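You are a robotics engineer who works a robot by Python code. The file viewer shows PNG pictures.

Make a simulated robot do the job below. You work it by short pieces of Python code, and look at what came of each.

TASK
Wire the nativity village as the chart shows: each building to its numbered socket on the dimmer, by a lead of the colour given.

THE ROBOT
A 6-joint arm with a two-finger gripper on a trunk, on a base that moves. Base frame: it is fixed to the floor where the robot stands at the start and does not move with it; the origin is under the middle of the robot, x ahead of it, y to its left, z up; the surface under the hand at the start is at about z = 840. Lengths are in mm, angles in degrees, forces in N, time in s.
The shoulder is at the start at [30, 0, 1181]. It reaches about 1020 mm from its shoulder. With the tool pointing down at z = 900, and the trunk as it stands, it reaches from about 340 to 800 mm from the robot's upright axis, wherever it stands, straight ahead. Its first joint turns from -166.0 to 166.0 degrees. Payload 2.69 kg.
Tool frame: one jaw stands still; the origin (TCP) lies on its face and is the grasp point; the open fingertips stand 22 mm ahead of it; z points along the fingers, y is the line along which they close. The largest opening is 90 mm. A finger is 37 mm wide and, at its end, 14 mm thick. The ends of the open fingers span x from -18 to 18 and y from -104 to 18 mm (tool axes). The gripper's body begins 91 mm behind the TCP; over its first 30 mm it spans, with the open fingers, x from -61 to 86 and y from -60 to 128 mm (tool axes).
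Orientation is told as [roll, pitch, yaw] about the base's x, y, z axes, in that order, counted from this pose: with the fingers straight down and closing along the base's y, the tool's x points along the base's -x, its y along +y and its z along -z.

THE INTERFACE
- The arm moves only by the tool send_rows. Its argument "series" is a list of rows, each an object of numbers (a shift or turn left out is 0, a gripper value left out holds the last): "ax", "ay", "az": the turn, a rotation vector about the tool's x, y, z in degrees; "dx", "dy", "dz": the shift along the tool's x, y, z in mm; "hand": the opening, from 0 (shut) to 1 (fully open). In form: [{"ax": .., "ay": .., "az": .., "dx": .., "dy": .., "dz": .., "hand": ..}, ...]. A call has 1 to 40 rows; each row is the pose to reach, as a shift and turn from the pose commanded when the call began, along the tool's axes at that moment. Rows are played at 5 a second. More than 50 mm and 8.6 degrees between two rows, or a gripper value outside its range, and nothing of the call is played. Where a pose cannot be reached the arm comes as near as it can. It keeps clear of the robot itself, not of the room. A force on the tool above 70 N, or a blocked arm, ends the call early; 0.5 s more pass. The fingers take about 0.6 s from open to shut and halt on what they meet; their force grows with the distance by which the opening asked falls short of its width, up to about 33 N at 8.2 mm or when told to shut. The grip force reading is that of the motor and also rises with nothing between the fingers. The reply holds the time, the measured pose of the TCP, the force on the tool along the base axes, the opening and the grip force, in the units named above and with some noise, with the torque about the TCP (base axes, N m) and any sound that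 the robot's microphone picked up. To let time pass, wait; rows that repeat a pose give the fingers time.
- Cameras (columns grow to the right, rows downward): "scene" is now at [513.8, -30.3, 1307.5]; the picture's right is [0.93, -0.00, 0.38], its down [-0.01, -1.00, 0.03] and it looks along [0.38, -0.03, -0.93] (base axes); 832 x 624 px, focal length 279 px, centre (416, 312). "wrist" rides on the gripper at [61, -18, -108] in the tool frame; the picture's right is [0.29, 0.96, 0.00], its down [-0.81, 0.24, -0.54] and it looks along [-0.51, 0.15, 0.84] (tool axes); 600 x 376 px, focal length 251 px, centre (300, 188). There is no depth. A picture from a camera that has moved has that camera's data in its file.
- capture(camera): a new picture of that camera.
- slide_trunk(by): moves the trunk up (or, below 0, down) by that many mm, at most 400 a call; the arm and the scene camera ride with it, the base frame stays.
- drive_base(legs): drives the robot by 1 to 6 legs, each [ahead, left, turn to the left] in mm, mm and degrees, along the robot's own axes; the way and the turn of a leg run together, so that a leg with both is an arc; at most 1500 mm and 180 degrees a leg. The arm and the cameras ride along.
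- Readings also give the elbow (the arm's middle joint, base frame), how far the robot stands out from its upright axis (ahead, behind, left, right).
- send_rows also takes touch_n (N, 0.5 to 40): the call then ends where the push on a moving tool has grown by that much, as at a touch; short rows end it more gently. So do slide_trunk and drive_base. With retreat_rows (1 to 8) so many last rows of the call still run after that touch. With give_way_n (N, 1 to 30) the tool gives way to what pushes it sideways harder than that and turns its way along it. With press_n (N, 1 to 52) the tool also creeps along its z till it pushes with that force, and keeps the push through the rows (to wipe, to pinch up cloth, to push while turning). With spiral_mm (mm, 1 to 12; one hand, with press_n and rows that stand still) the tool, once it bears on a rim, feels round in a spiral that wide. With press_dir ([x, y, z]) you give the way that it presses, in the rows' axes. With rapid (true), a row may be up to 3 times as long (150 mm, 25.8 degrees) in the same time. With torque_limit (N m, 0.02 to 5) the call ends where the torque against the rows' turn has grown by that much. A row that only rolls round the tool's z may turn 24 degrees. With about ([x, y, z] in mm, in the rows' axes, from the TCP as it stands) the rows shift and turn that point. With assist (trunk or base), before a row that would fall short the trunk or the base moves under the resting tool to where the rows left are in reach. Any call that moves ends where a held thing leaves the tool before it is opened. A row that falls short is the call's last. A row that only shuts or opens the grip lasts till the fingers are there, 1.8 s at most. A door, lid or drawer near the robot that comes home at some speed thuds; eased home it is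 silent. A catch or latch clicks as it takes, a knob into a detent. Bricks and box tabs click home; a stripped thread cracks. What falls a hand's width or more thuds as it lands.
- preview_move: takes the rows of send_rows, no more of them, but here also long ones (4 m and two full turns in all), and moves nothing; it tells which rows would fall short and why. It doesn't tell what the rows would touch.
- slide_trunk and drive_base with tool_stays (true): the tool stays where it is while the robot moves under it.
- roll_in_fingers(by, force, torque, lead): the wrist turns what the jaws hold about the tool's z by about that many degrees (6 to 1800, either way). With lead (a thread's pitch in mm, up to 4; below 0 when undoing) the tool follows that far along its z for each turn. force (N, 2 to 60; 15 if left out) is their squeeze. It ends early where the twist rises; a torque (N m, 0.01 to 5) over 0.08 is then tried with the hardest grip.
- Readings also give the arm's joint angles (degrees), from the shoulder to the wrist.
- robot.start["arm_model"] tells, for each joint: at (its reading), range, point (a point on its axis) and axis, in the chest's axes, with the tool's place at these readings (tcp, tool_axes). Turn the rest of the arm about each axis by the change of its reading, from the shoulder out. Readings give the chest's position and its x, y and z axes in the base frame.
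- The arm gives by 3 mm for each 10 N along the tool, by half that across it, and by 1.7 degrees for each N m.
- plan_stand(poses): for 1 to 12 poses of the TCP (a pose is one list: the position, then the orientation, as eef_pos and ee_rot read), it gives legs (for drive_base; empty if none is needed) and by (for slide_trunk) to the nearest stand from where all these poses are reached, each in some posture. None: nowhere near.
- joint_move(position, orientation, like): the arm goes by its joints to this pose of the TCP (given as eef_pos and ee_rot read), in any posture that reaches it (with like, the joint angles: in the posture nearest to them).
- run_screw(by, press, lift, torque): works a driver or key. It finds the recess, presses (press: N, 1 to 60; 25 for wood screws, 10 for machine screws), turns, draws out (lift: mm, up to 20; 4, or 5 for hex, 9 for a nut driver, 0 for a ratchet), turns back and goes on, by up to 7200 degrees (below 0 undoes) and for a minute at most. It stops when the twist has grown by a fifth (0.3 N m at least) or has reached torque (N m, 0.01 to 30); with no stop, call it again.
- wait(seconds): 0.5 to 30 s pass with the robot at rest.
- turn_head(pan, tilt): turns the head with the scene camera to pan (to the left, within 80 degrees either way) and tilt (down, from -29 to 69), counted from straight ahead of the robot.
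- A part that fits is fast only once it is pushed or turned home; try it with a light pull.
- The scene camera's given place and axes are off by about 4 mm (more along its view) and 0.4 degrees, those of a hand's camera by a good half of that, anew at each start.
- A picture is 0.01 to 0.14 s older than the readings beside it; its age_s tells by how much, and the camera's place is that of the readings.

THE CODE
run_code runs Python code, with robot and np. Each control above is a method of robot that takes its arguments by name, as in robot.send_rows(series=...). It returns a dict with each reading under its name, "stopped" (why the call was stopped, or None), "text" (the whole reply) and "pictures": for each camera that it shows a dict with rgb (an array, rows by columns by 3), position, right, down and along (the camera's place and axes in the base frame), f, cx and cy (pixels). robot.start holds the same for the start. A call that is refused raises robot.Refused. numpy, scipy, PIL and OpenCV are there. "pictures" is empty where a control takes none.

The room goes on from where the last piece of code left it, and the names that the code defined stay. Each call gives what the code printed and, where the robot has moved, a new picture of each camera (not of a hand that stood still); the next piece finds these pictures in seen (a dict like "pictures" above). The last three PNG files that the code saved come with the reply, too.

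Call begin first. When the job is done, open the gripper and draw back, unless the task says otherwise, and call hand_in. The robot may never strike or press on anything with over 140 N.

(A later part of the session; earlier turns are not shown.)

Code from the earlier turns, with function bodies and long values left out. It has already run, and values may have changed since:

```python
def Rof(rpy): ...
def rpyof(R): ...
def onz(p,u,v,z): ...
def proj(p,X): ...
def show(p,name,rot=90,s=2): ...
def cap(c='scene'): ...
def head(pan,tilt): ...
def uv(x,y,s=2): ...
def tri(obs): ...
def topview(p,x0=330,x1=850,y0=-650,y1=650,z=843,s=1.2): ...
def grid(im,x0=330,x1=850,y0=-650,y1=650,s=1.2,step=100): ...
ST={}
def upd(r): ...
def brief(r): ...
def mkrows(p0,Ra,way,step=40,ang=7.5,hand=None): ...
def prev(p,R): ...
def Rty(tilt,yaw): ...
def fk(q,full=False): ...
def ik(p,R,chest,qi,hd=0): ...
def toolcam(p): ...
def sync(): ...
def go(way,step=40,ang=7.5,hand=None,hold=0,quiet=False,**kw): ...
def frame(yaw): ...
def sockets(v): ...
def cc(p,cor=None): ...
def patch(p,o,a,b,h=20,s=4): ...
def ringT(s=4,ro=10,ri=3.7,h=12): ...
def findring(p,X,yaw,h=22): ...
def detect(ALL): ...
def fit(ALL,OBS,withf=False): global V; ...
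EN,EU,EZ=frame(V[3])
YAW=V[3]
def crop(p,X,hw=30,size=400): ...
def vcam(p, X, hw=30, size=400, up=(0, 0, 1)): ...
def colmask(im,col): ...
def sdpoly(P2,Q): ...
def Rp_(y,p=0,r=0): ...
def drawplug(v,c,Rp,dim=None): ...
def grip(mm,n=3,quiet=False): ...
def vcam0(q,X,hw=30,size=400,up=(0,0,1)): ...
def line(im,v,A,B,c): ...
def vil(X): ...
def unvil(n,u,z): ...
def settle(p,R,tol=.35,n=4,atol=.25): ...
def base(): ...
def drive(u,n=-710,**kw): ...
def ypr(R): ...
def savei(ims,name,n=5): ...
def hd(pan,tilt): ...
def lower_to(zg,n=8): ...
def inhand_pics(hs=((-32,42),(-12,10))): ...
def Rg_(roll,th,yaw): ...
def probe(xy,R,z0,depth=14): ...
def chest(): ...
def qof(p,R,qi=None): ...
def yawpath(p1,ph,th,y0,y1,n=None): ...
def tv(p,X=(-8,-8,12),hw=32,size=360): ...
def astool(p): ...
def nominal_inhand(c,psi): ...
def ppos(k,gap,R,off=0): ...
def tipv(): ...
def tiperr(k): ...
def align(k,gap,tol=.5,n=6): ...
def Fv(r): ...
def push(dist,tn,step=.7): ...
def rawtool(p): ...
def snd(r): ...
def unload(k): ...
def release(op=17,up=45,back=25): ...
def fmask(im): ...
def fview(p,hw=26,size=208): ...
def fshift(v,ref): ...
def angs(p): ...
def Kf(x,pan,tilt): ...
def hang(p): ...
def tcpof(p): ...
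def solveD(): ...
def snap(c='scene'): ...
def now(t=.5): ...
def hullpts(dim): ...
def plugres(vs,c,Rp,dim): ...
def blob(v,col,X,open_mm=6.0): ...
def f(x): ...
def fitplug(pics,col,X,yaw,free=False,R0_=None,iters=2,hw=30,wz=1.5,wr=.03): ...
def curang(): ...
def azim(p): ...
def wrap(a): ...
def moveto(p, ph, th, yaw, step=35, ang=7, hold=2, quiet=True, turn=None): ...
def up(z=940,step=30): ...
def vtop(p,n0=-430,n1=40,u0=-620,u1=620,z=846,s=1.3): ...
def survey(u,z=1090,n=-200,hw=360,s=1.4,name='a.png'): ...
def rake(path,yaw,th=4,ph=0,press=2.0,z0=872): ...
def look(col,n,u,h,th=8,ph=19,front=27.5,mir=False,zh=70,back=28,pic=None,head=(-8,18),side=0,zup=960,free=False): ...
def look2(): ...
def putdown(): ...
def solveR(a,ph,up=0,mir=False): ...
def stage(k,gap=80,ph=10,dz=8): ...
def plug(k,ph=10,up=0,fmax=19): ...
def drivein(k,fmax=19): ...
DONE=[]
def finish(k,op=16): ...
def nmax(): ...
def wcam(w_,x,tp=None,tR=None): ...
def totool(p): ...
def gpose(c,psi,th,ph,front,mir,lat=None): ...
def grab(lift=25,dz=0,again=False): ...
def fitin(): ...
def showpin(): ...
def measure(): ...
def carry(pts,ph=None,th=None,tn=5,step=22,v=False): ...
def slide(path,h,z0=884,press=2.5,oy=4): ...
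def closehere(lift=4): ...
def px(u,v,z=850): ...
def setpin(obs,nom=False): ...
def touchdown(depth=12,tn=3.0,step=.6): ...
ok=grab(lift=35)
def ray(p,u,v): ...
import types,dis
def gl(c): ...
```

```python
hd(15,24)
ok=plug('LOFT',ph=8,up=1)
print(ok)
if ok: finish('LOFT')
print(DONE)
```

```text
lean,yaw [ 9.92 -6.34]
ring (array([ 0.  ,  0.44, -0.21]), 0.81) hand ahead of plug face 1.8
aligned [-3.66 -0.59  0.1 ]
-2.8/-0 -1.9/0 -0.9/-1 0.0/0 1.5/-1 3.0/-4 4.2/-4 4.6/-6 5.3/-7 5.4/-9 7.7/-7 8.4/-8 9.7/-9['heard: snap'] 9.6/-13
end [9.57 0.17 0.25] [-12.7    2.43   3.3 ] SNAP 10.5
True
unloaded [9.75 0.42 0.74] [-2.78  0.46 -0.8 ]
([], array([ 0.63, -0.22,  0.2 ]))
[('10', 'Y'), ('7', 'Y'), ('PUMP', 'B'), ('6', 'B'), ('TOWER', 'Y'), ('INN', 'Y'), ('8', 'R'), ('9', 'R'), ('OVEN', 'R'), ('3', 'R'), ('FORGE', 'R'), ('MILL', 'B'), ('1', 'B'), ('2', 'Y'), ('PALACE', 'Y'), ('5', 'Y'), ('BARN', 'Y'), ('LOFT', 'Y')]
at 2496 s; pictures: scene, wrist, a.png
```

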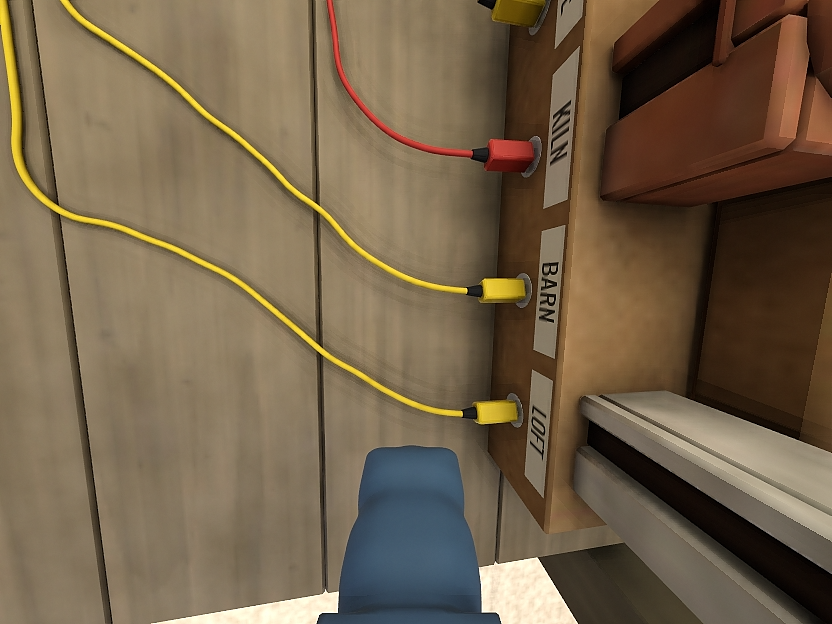

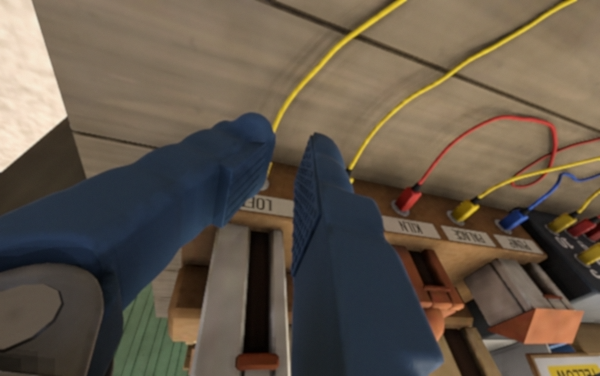

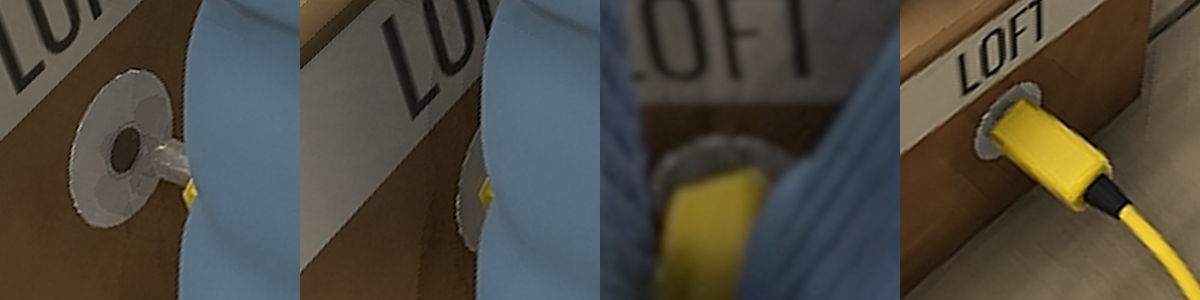

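```python
up(1000);moveto(unvil(-230,-285,1030),0,0,YAW)
drive(-120);now();sync()
r=survey(-120,z=1060,n=-220,hw=300,s=1.7,name='b.png')
```

```text
base [74.0, -115.0, -8.9] [-707. -120.    0.] t=2500.6 pos=[552.8, -173.7, 1029.3] rot=[0.0, 0.0, -7.3] F=[-0.3, 0.2, -0.5] open=15.6 grip=0.1 q=[-1.8, 8.1, 0.0, 108.0, -0.1, 63.7, 0.6] stop=None
at 2504 s; pictures: scene, wrist, b.png
```

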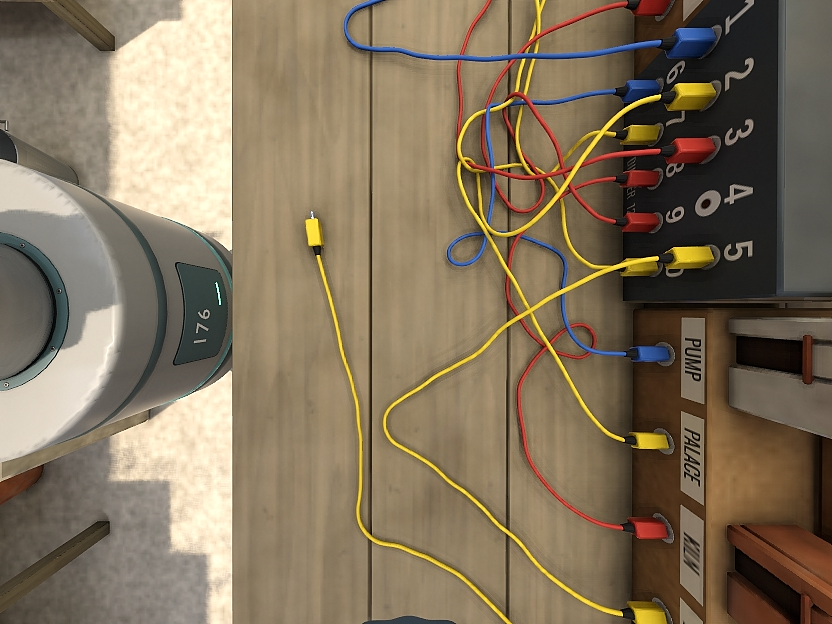

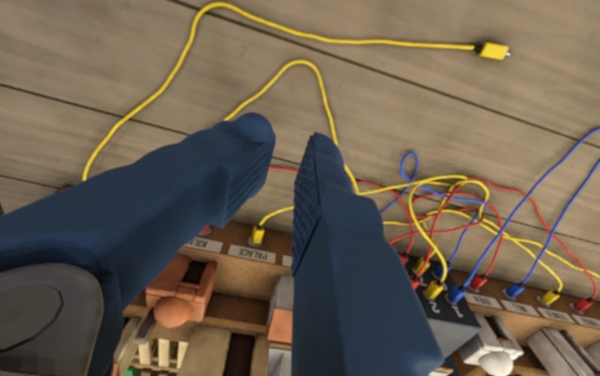

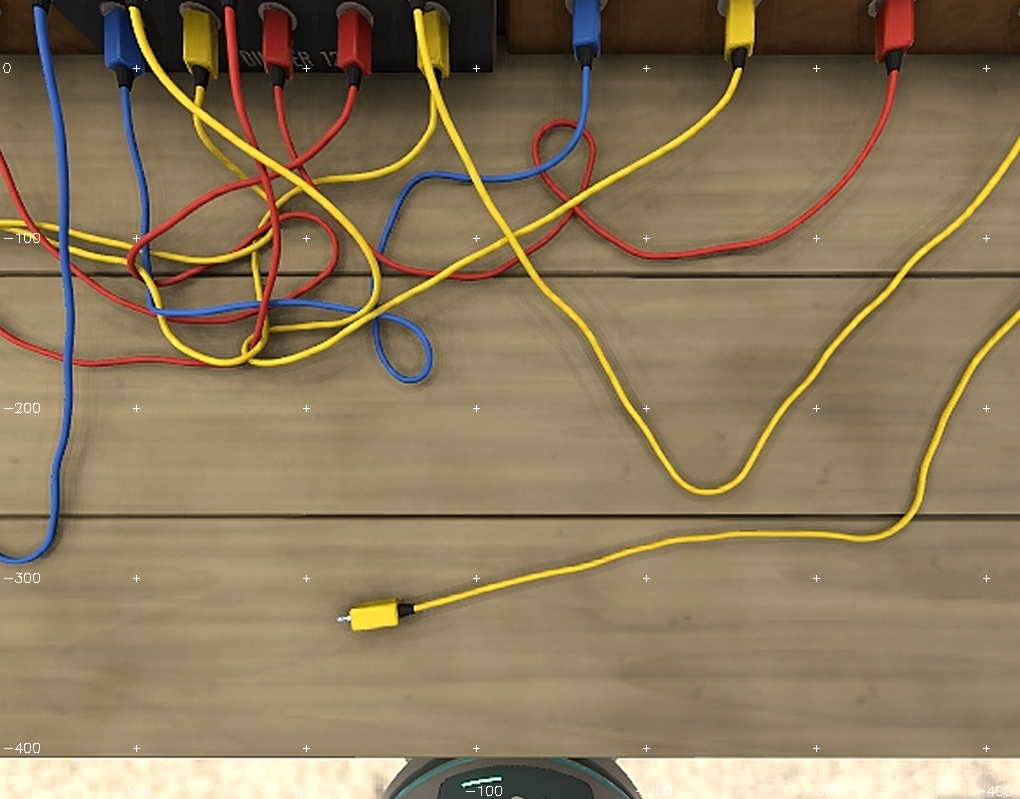

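```python
look('Y',-322,-40,97,th=9,ph=19,front=27.5,zup=1000)
look2()
```

```text
coarse [-321.33  -41.99  847.6 ] 96.5 0.13
nmax up -187.2 [-3.0, 5.7, 0.0, 108.6, 6.7, 85.6, -97.7]
fine [-320.43  -42.55  849.82] 98.2 [0.61 0.85] 0.22 nmax -185.2
at 2517 s; pictures: scene, wrist, a.png
```

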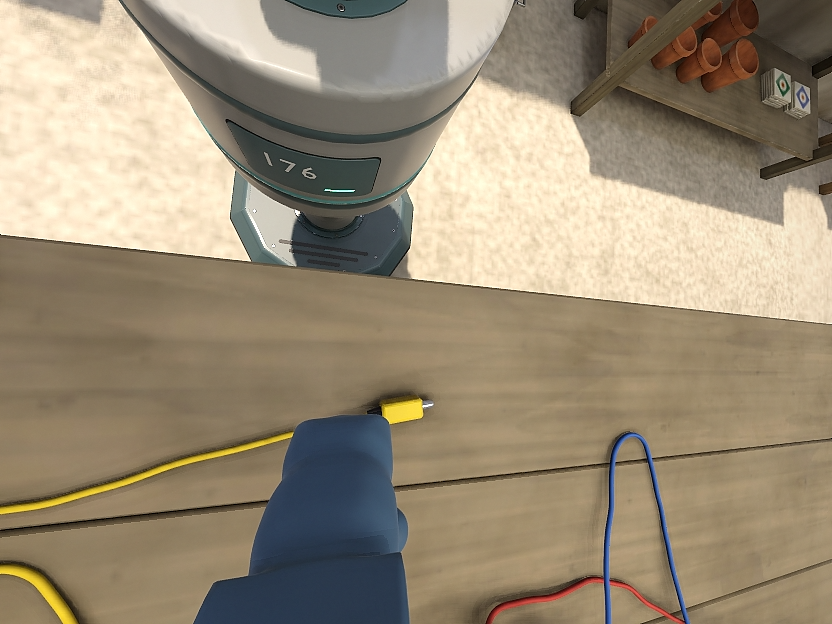

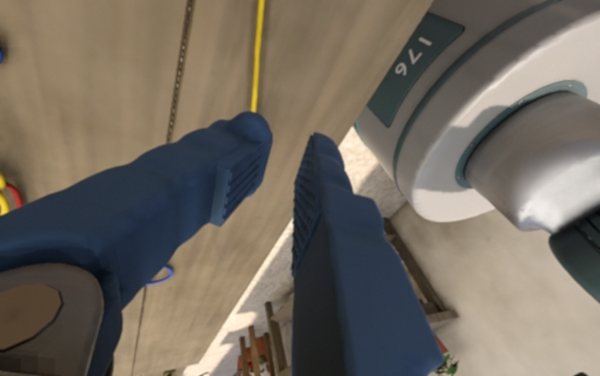

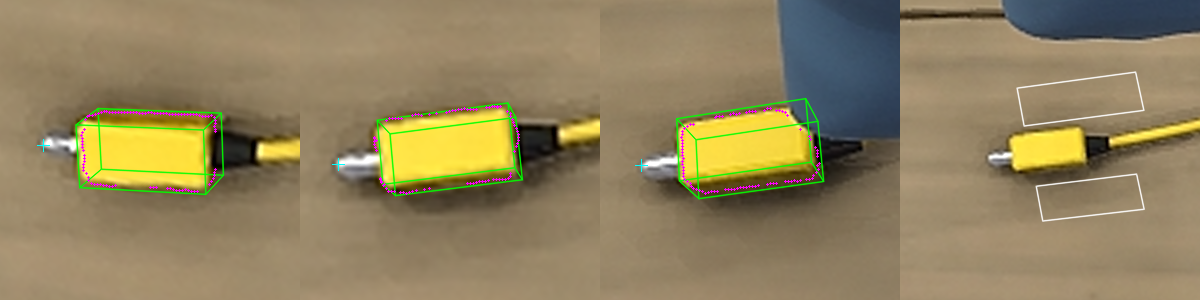

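```python
hd(10,25)
ok=grab(lift=35);print(ok)
if ok:
    carry([(-310,-70,950,80),(-250,-80,975,40),(-180,-60,970,10)],ph=5,tn=4,v=True)
    hd(0,10)
```

```text
down: fwd,left,z [-0.41 -0.17 -0.33] [0.2, 0.0, 1.3] touch
opening 10.9 32.9 [0.7, -0.1, -0.9]
True
(-310, -70) pull -0.12030783301177972 -0.005101501348596156 -0.16 10.9
(-250, -80) pull -0.10644301480549713 -0.19485862721244016 -0.25 10.9
(-180, -60) pull 0.11298420199359914 -0.09661557897083468 -0.12 10.9
at 2547 s; pictures: scene, wrist, a.png
```

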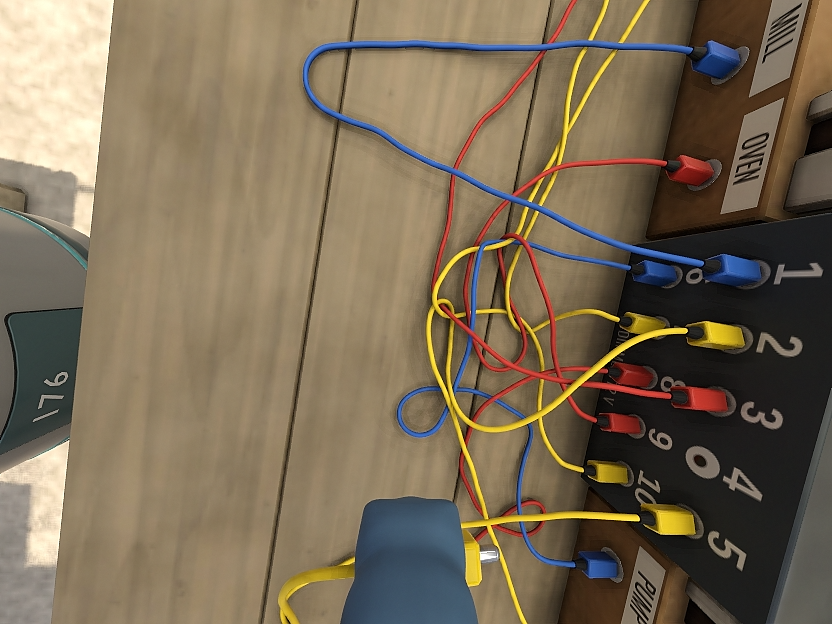

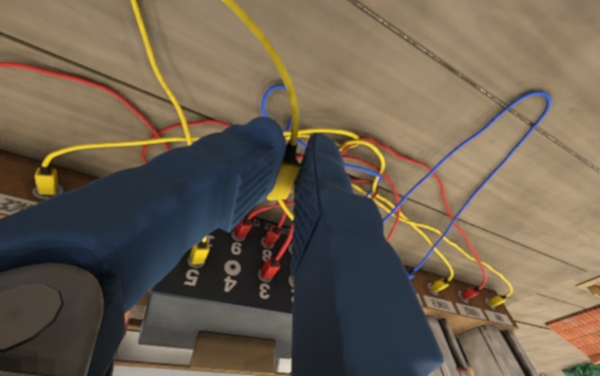

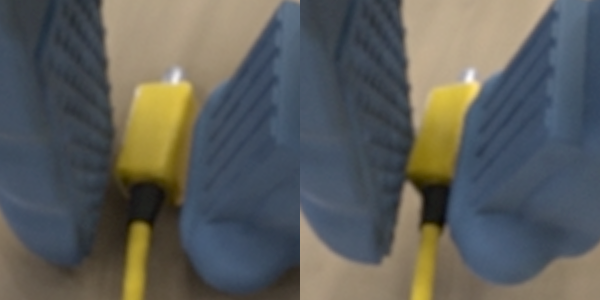

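```python
stage('4',ph=3,dz=20)
```

```text
in hand [-13.45  -6.34  12.76] nominal [-11.72  -7.3   16.05] rel [-0.2   1.57 24.42] tip [-35.94  -7.82  16.77] 0.22
at 2558 s; pictures: scene, wrist, a.png
```

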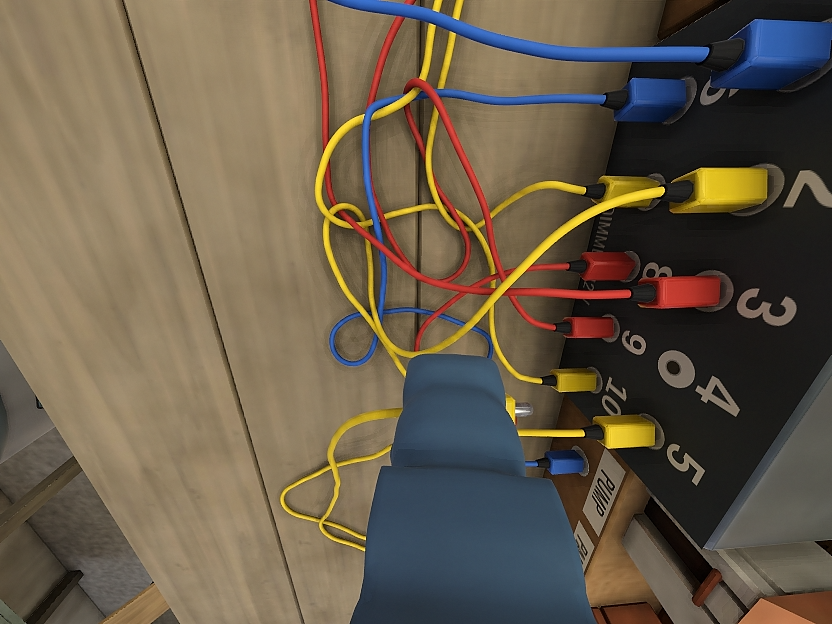

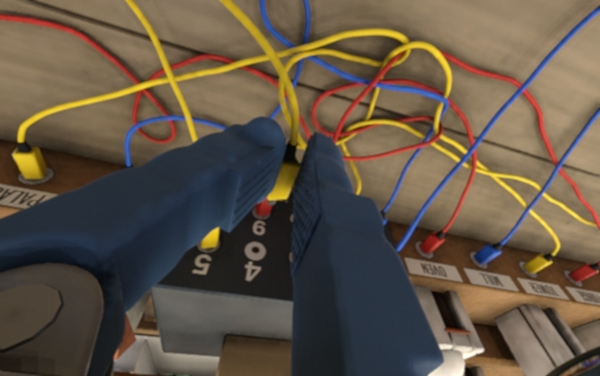

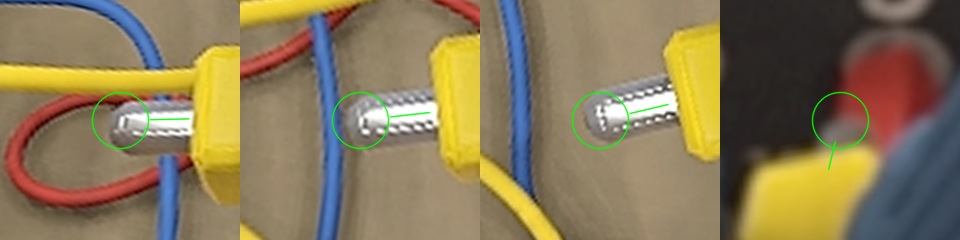

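```python
setpin({0:(134,127),1:(133,118),2:(129,113),3:(122,144)},nom=True)
```

```text
tip [-34.51  -8.62  18.06] axis [-0.99 -0.04  0.15] resid 4.9
at 2558 s; pictures: a.png
```

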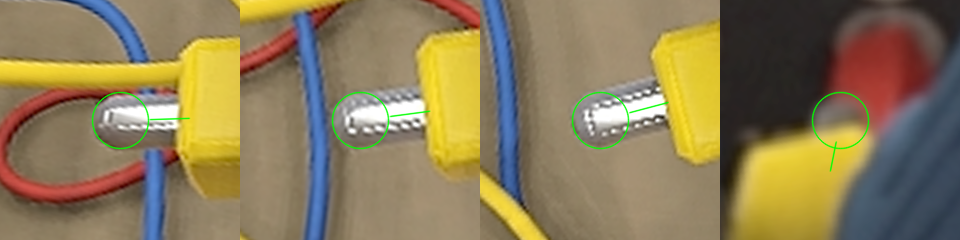

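```python
hd(12,22)
ok=plug('4',ph=3,up=0)
print(ok)
if ok: finish('4',op=15)
print(len(DONE))
```

```text
lean,yaw [ 8.81 -5.22]
ring (array([-0.  , -0.18, -0.07]), 0.83) hand ahead of plug face 7.6
aligned [-4.08  0.06  0.06]
-4.2/-0 -2.9/1 -0.8/0 0.3/-0 2.1/-1 3.0/-5 4.2/-5 4.8/-8 5.2/-8 5.9/-11 9.2/-8['heard: snap'] 9.3/-9 9.6/-13
end [9.58 0.19 0.78] [-12.9   -0.82   0.8 ] SNAP 10.1
True
unloaded [9.63 0.43 0.76] [-3.03  2.44 -0.9 ]
([], array([ 0.1 ,  0.01, -0.6 ]))
19
at 2590 s; pictures: scene, wrist, a.png
```

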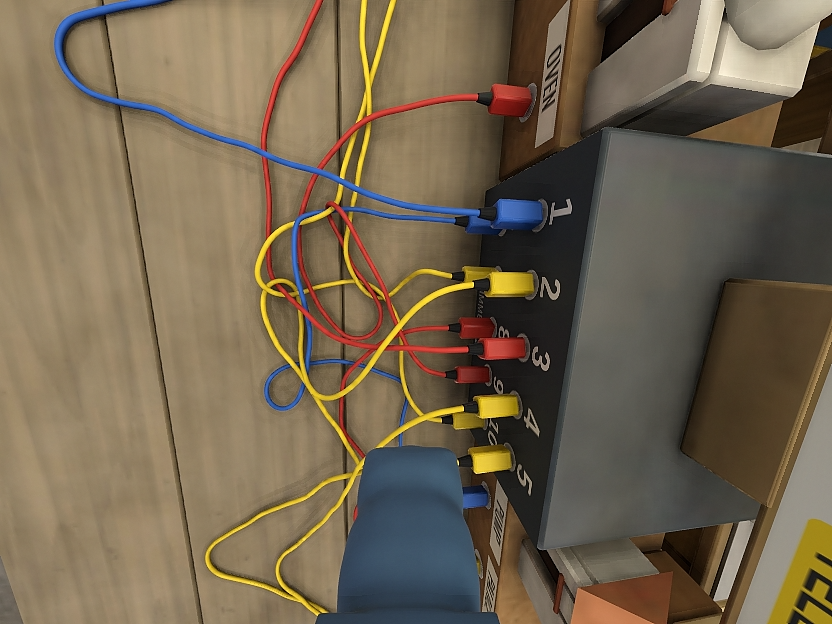

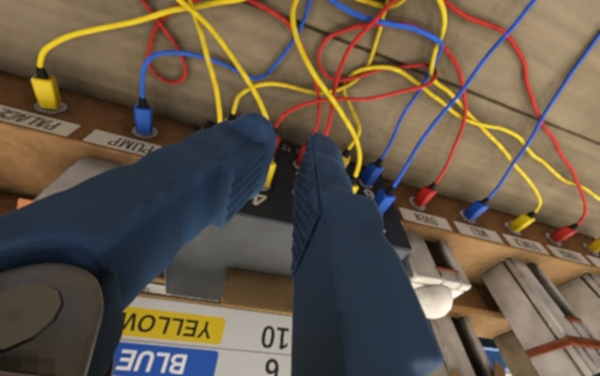

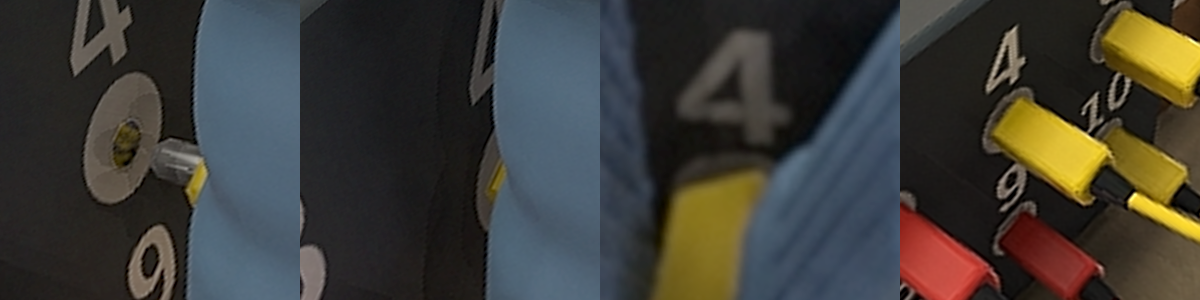

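```python
from PIL import Image, ImageDraw
import cv2
def rect_(pic,z0,u0,u1,n0,n1,s=4):
    uu=np.arange(u0,u1,-1/s); nn=np.arange(n0,n1,-1/s)
    O_=np.array(unvil(0,0,z0));U_,N_=np.meshgrid(uu,nn)
    P_=O_+N_[...,None]*np.array(EN)+U_[...,None]*np.array(EU)-np.array(pic['position'])
    a_=P_@np.array(pic['along'])
    mx=pic['cx']+pic['f']*(P_@np.array(pic['right']))/a_; my=pic['cy']+pic['f']*(P_@np.array(pic['down']))/a_
    return cv2.remap(np.ascontiguousarray(pic['rgb']),mx.astype('f4'),my.astype('f4'),cv2.INTER_CUBIC)
up(1010);moveto(unvil(-200,-40,1030),0,0,YAW)
pics_={}
for nm_,uu_ in (('mid',0),('r1',-220),('r2',-400)):
    survey(uu_,z=1010,n=-130,name=None)
    pics_[nm_]=robot.capture(camera='scene')['pictures']['scene']
    print(nm_,vil(np.array(pics_[nm_]['position'])),nmax())
Image.fromarray(rect_(pics_['mid'],933,130,-130,30,-110)).save('a.png')
Image.fromarray(np.vstack([rect_(pics_['r1'],887,-110,-370,40,-60),rect_(pics_['r2'],887,-270,-530,40,-60)])).save('b.png')
```

```text
mid [-130.05    0.88 1081.6 ] -84.11051936304125
r1 [-130.36 -220.3  1082.3 ] -77.7038260672847
r2 [-130.38 -401.43 1083.4 ] -78.10342783133808
at 2600 s; pictures: scene, wrist, a.png, b.png
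```

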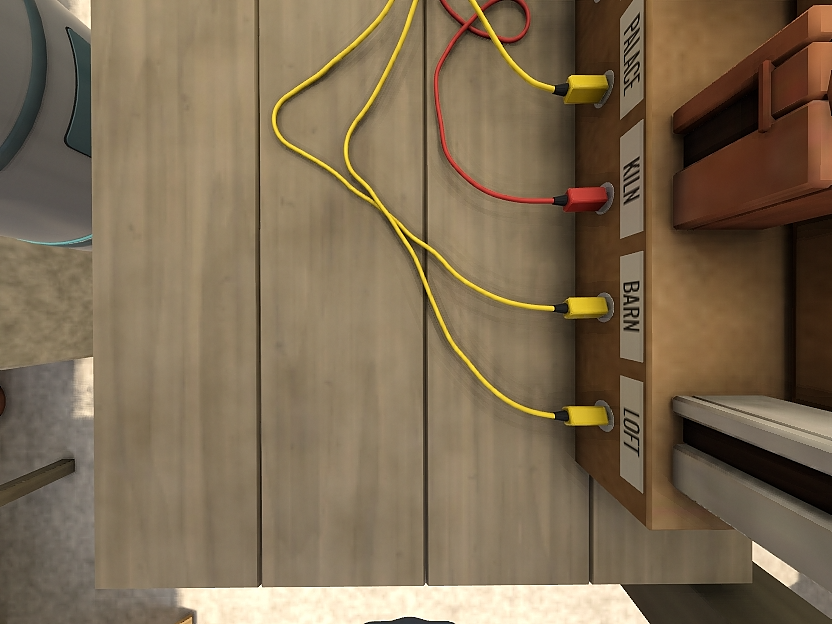

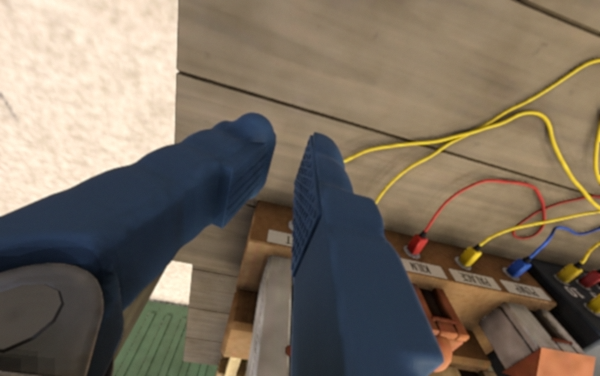

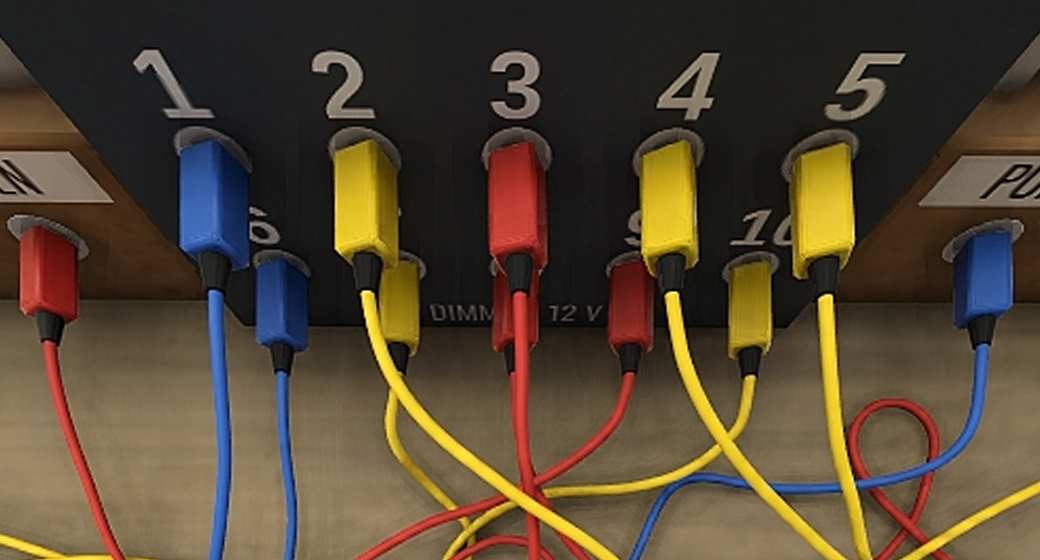

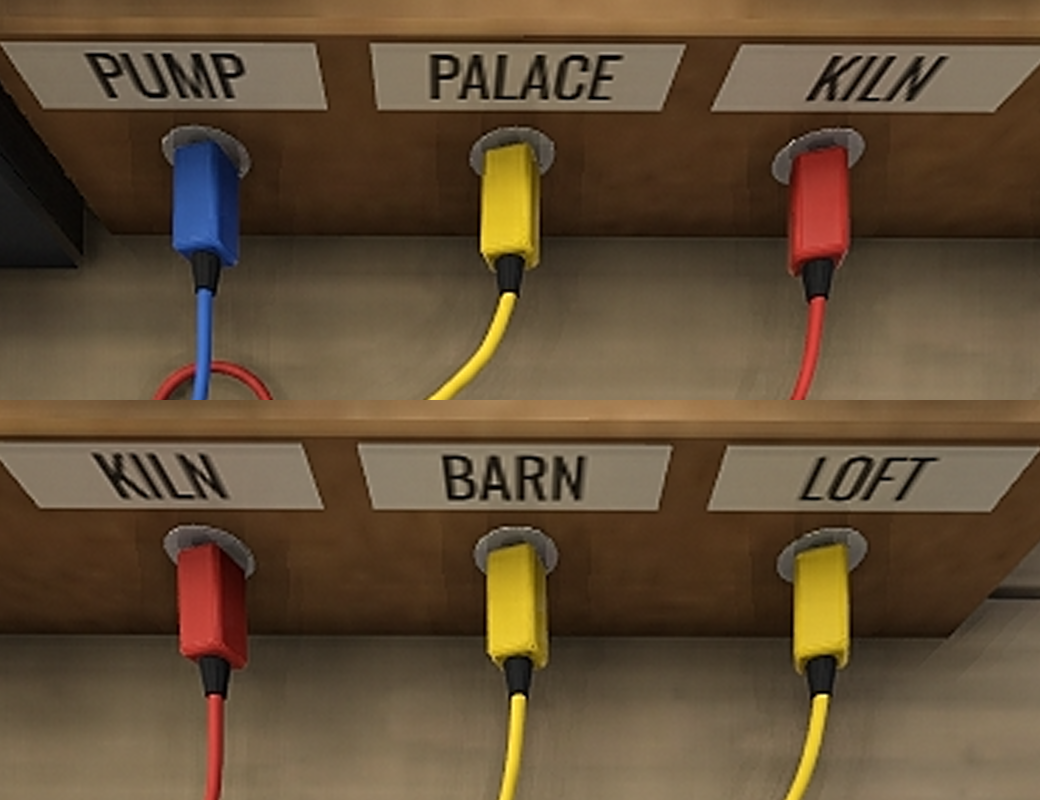

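```python
moveto(unvil(-230,-120,1030),0,0,YAW)
drive(130);now();sync()
for nm_,uu_ in (('l2',400),('l1',220)):
    survey(uu_,z=1010,n=-130,name=None)
    pics_[nm_]=robot.capture(camera='scene')['pictures']['scene']
Image.fromarray(np.vstack([rect_(pics_['l2'],887,530,270,40,-60),rect_(pics_['l1'],887,370,110,40,-60)])).save('b.png')
survey(0,z=1100,n=-220,hw=540,s=1.1,name='c.png')
pics_['all']=robot.capture(camera='scene')['pictures']['scene']
w_=robot.capture(camera='wrist')['pictures']['wrist']
print(vil(ST['p']))
```

```text
base [98.5, 130.1, -7.0] [-714.  126.    0.] t=2606.1 pos=[577.4, 78.5, 1032.6] rot=[-0.1, -0.1, -6.3] F=[-0.1, -0.1, -0.6] open=14.9 grip=0.0 q=[-1.5, 7.5, 0.0, 108.3, -0.2, 64.1, 0.5] stop=None
[-221.21 -113.91 1098.43]
at 2615 s; pictures: scene, wrist, b.png, c.png
```

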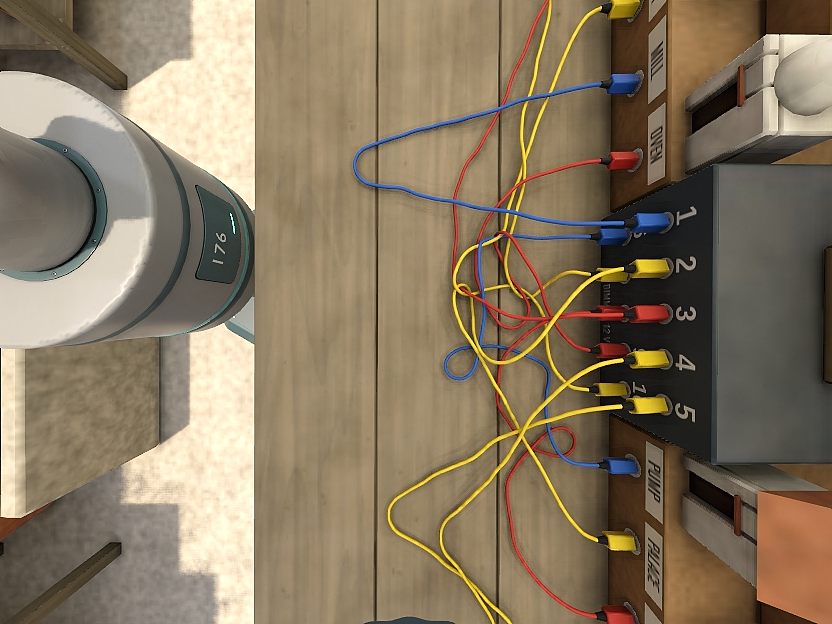

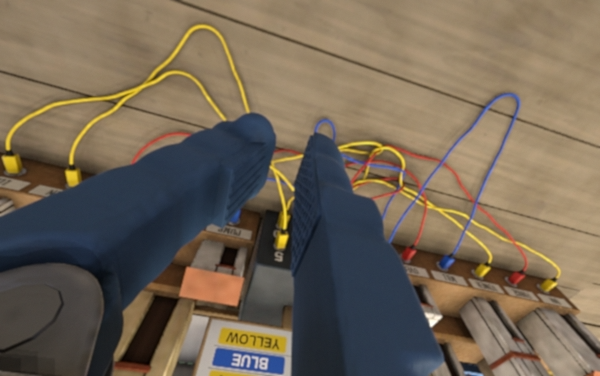

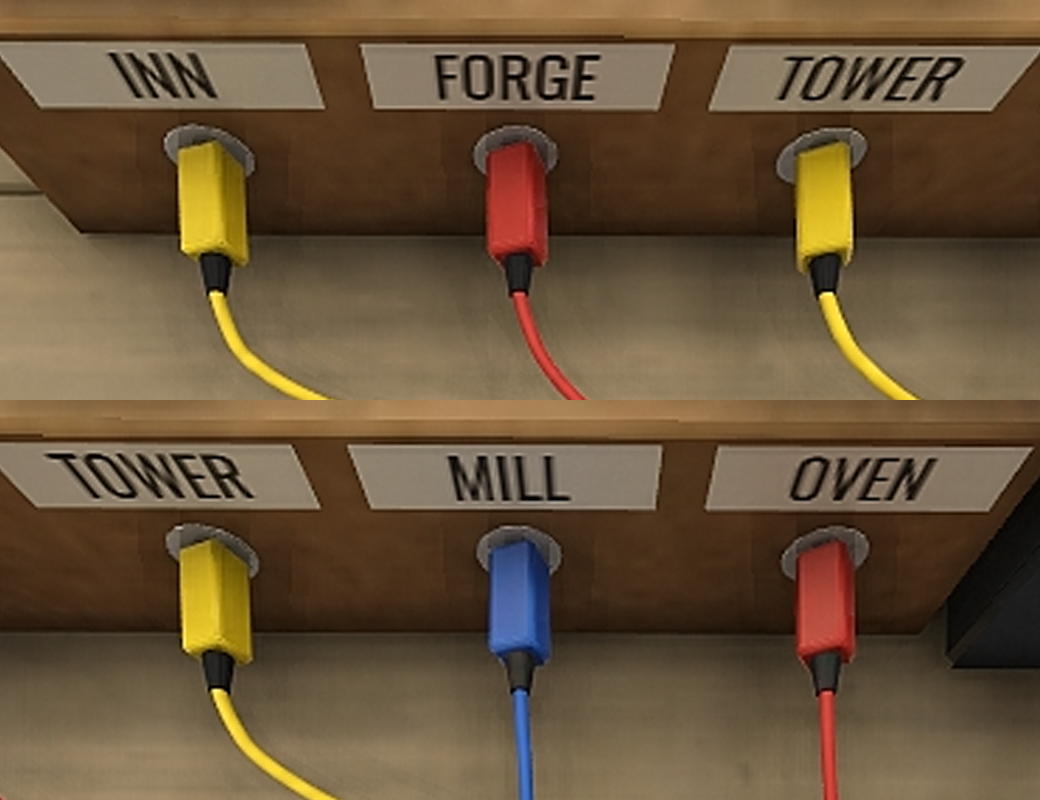

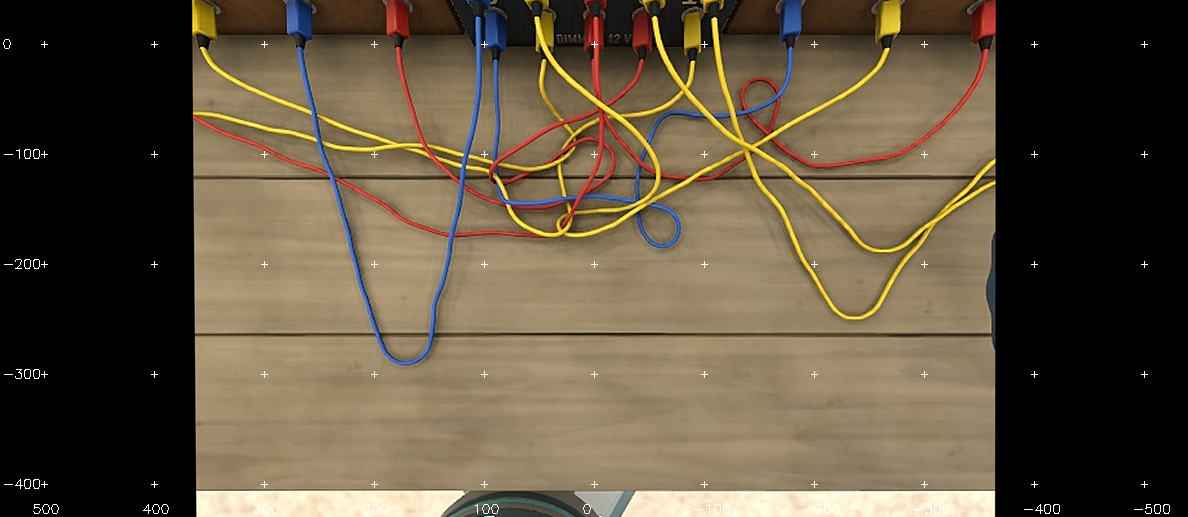

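```python
ims_=[]
survey(170,z=935,n=-130,name=None)
pics_['t1']=robot.capture(camera='scene')['pictures']['scene']
print(vil(ST['p']),nmax())
Image.fromarray(rect_(pics_['t1'],846,300,40,-30,-190,s=4.5)).save('a.png')
```

```text
[-128.66   58.21  935.21] -78.5586067355191
at 2618 s; pictures: scene, wrist, a.png
```

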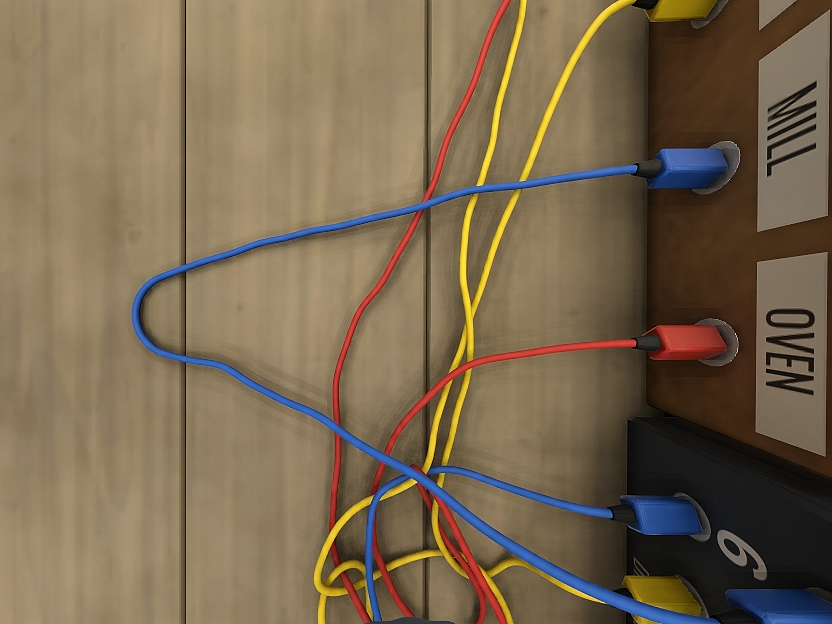

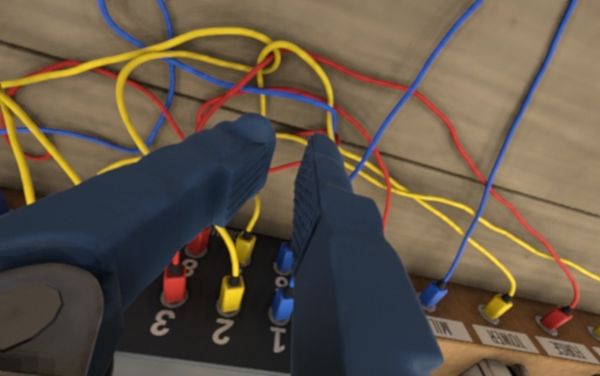

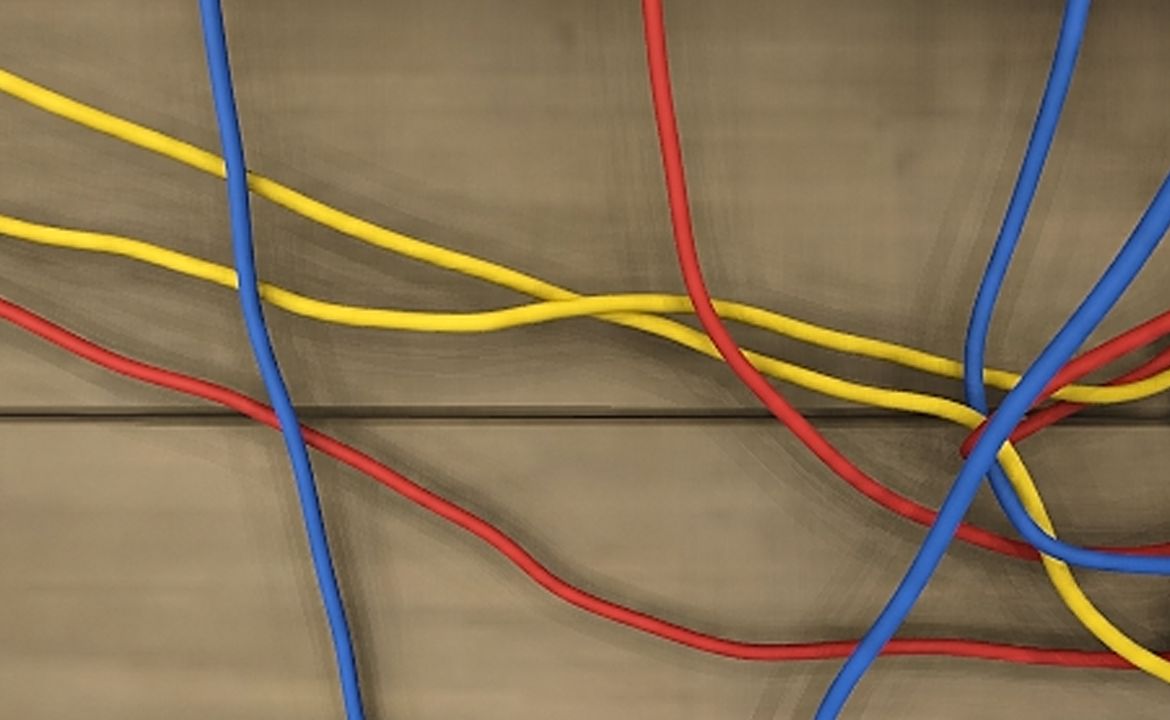

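```python
up(980)
outs_=[]
for uu_,nn_ in ((70,-160),(20,-170),(-30,-130)):
    survey(uu_,z=965,n=nn_,name=None)
    pc_=robot.capture(camera='scene')['pictures']['scene'];pics_[(uu_,nn_)]=pc_
    outs_.append(rect_(pc_,850,120,-100,-10,-200,s=5))
for nm_,o_ in zip('abc',outs_): Image.fromarray(o_).save(nm_+'.png')
```

```text
at 2625 s; pictures: scene, wrist, a.png, b.png, c.png
```

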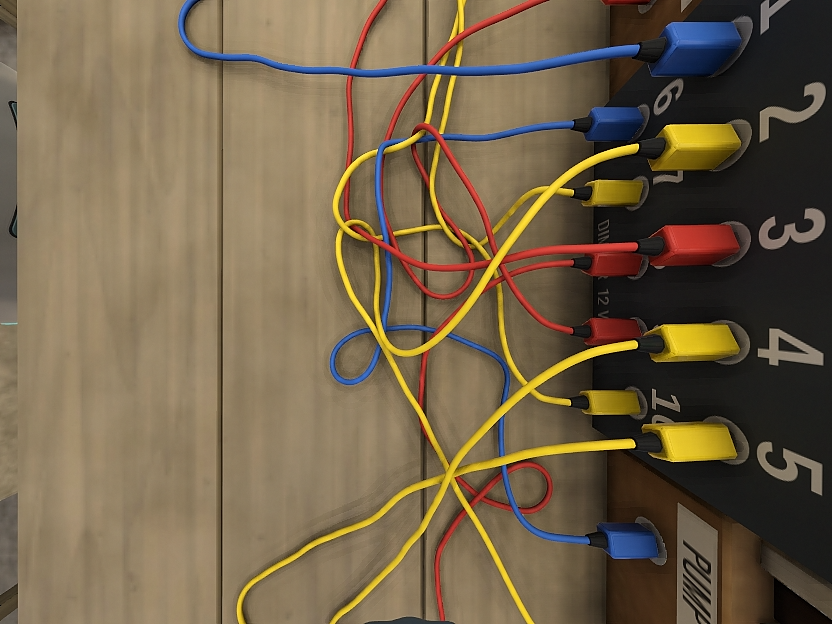

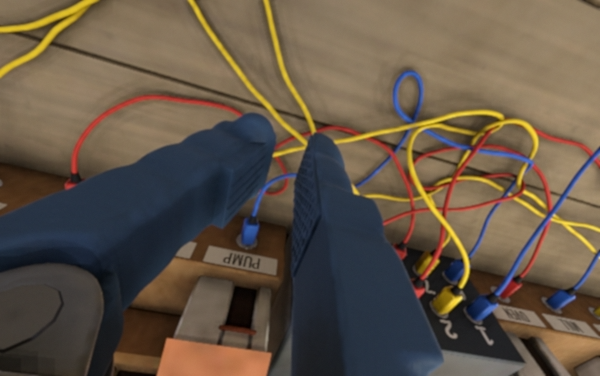

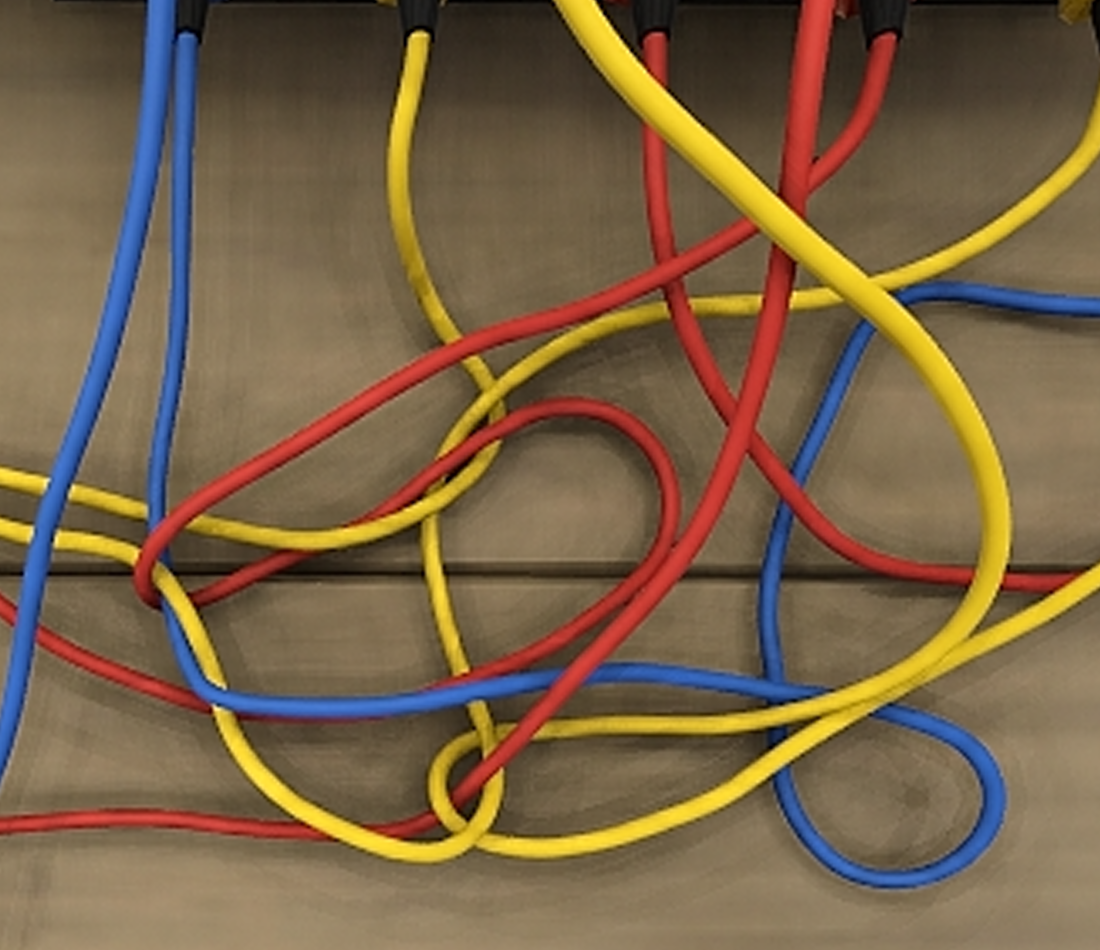

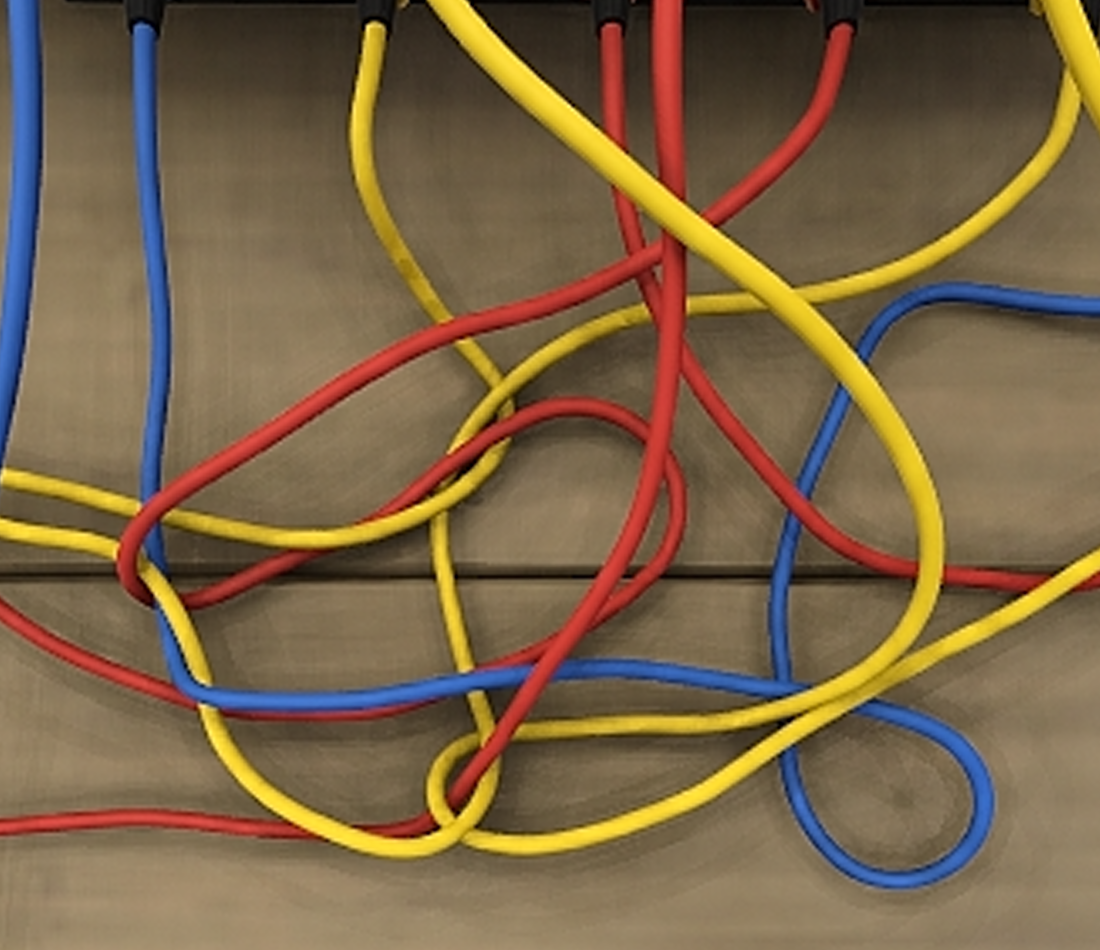

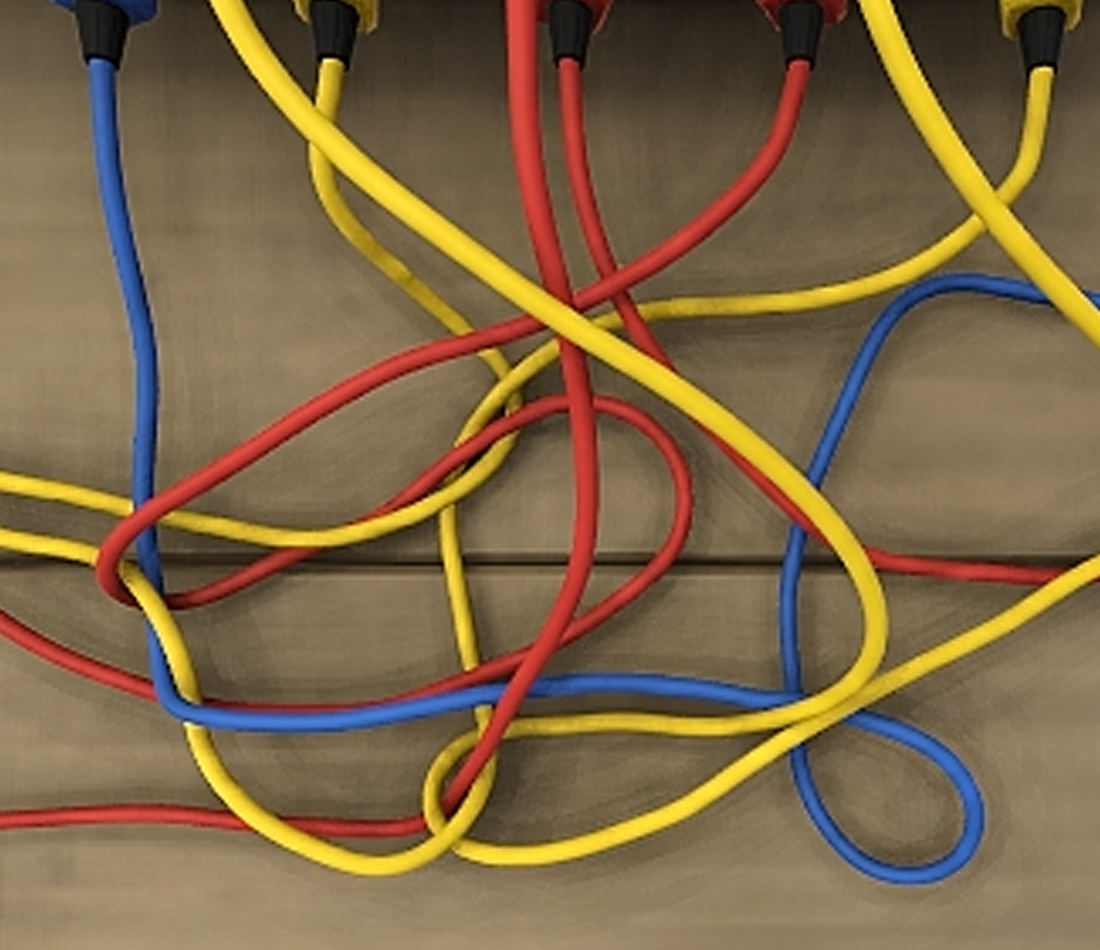

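```python
up(1060)
moveto(unvil(-290,-60,1130),0,0,YAW)
grip(88)
moveto(unvil(-290,-100,1140),0,-25,YAW) if False else None
hd(0,69)
pc_=robot.capture(camera='scene')['pictures']['scene']
print(np.round(pc_['along'],2),vil(np.array(pc_['position'])))
Image.fromarray(np.rot90(pc_['rgb'])).resize((936,1248),Image.LANCZOS).save('a.png')
r=now();print(r['opening'],vil(ST['p']),nmax())
```

```text
t=2628.9 pos=[494.1, -105.8, 1130.0] rot=[0.0, 0.2, -7.1] F=[-0.5, -0.3, -0.5] open=87.8 grip=0.0 q=[25.0, 2.2, 0.0, 99.4, -0.1, 78.6, -25.1] stop=None
[-0.1  -0.82 -0.57] [-290.66  -29.07 1220.8 ]
87.8 [-291.75  -59.65 1130.35] -239.16506211196548
at 2631 s; pictures: scene, wrist, a.png
```

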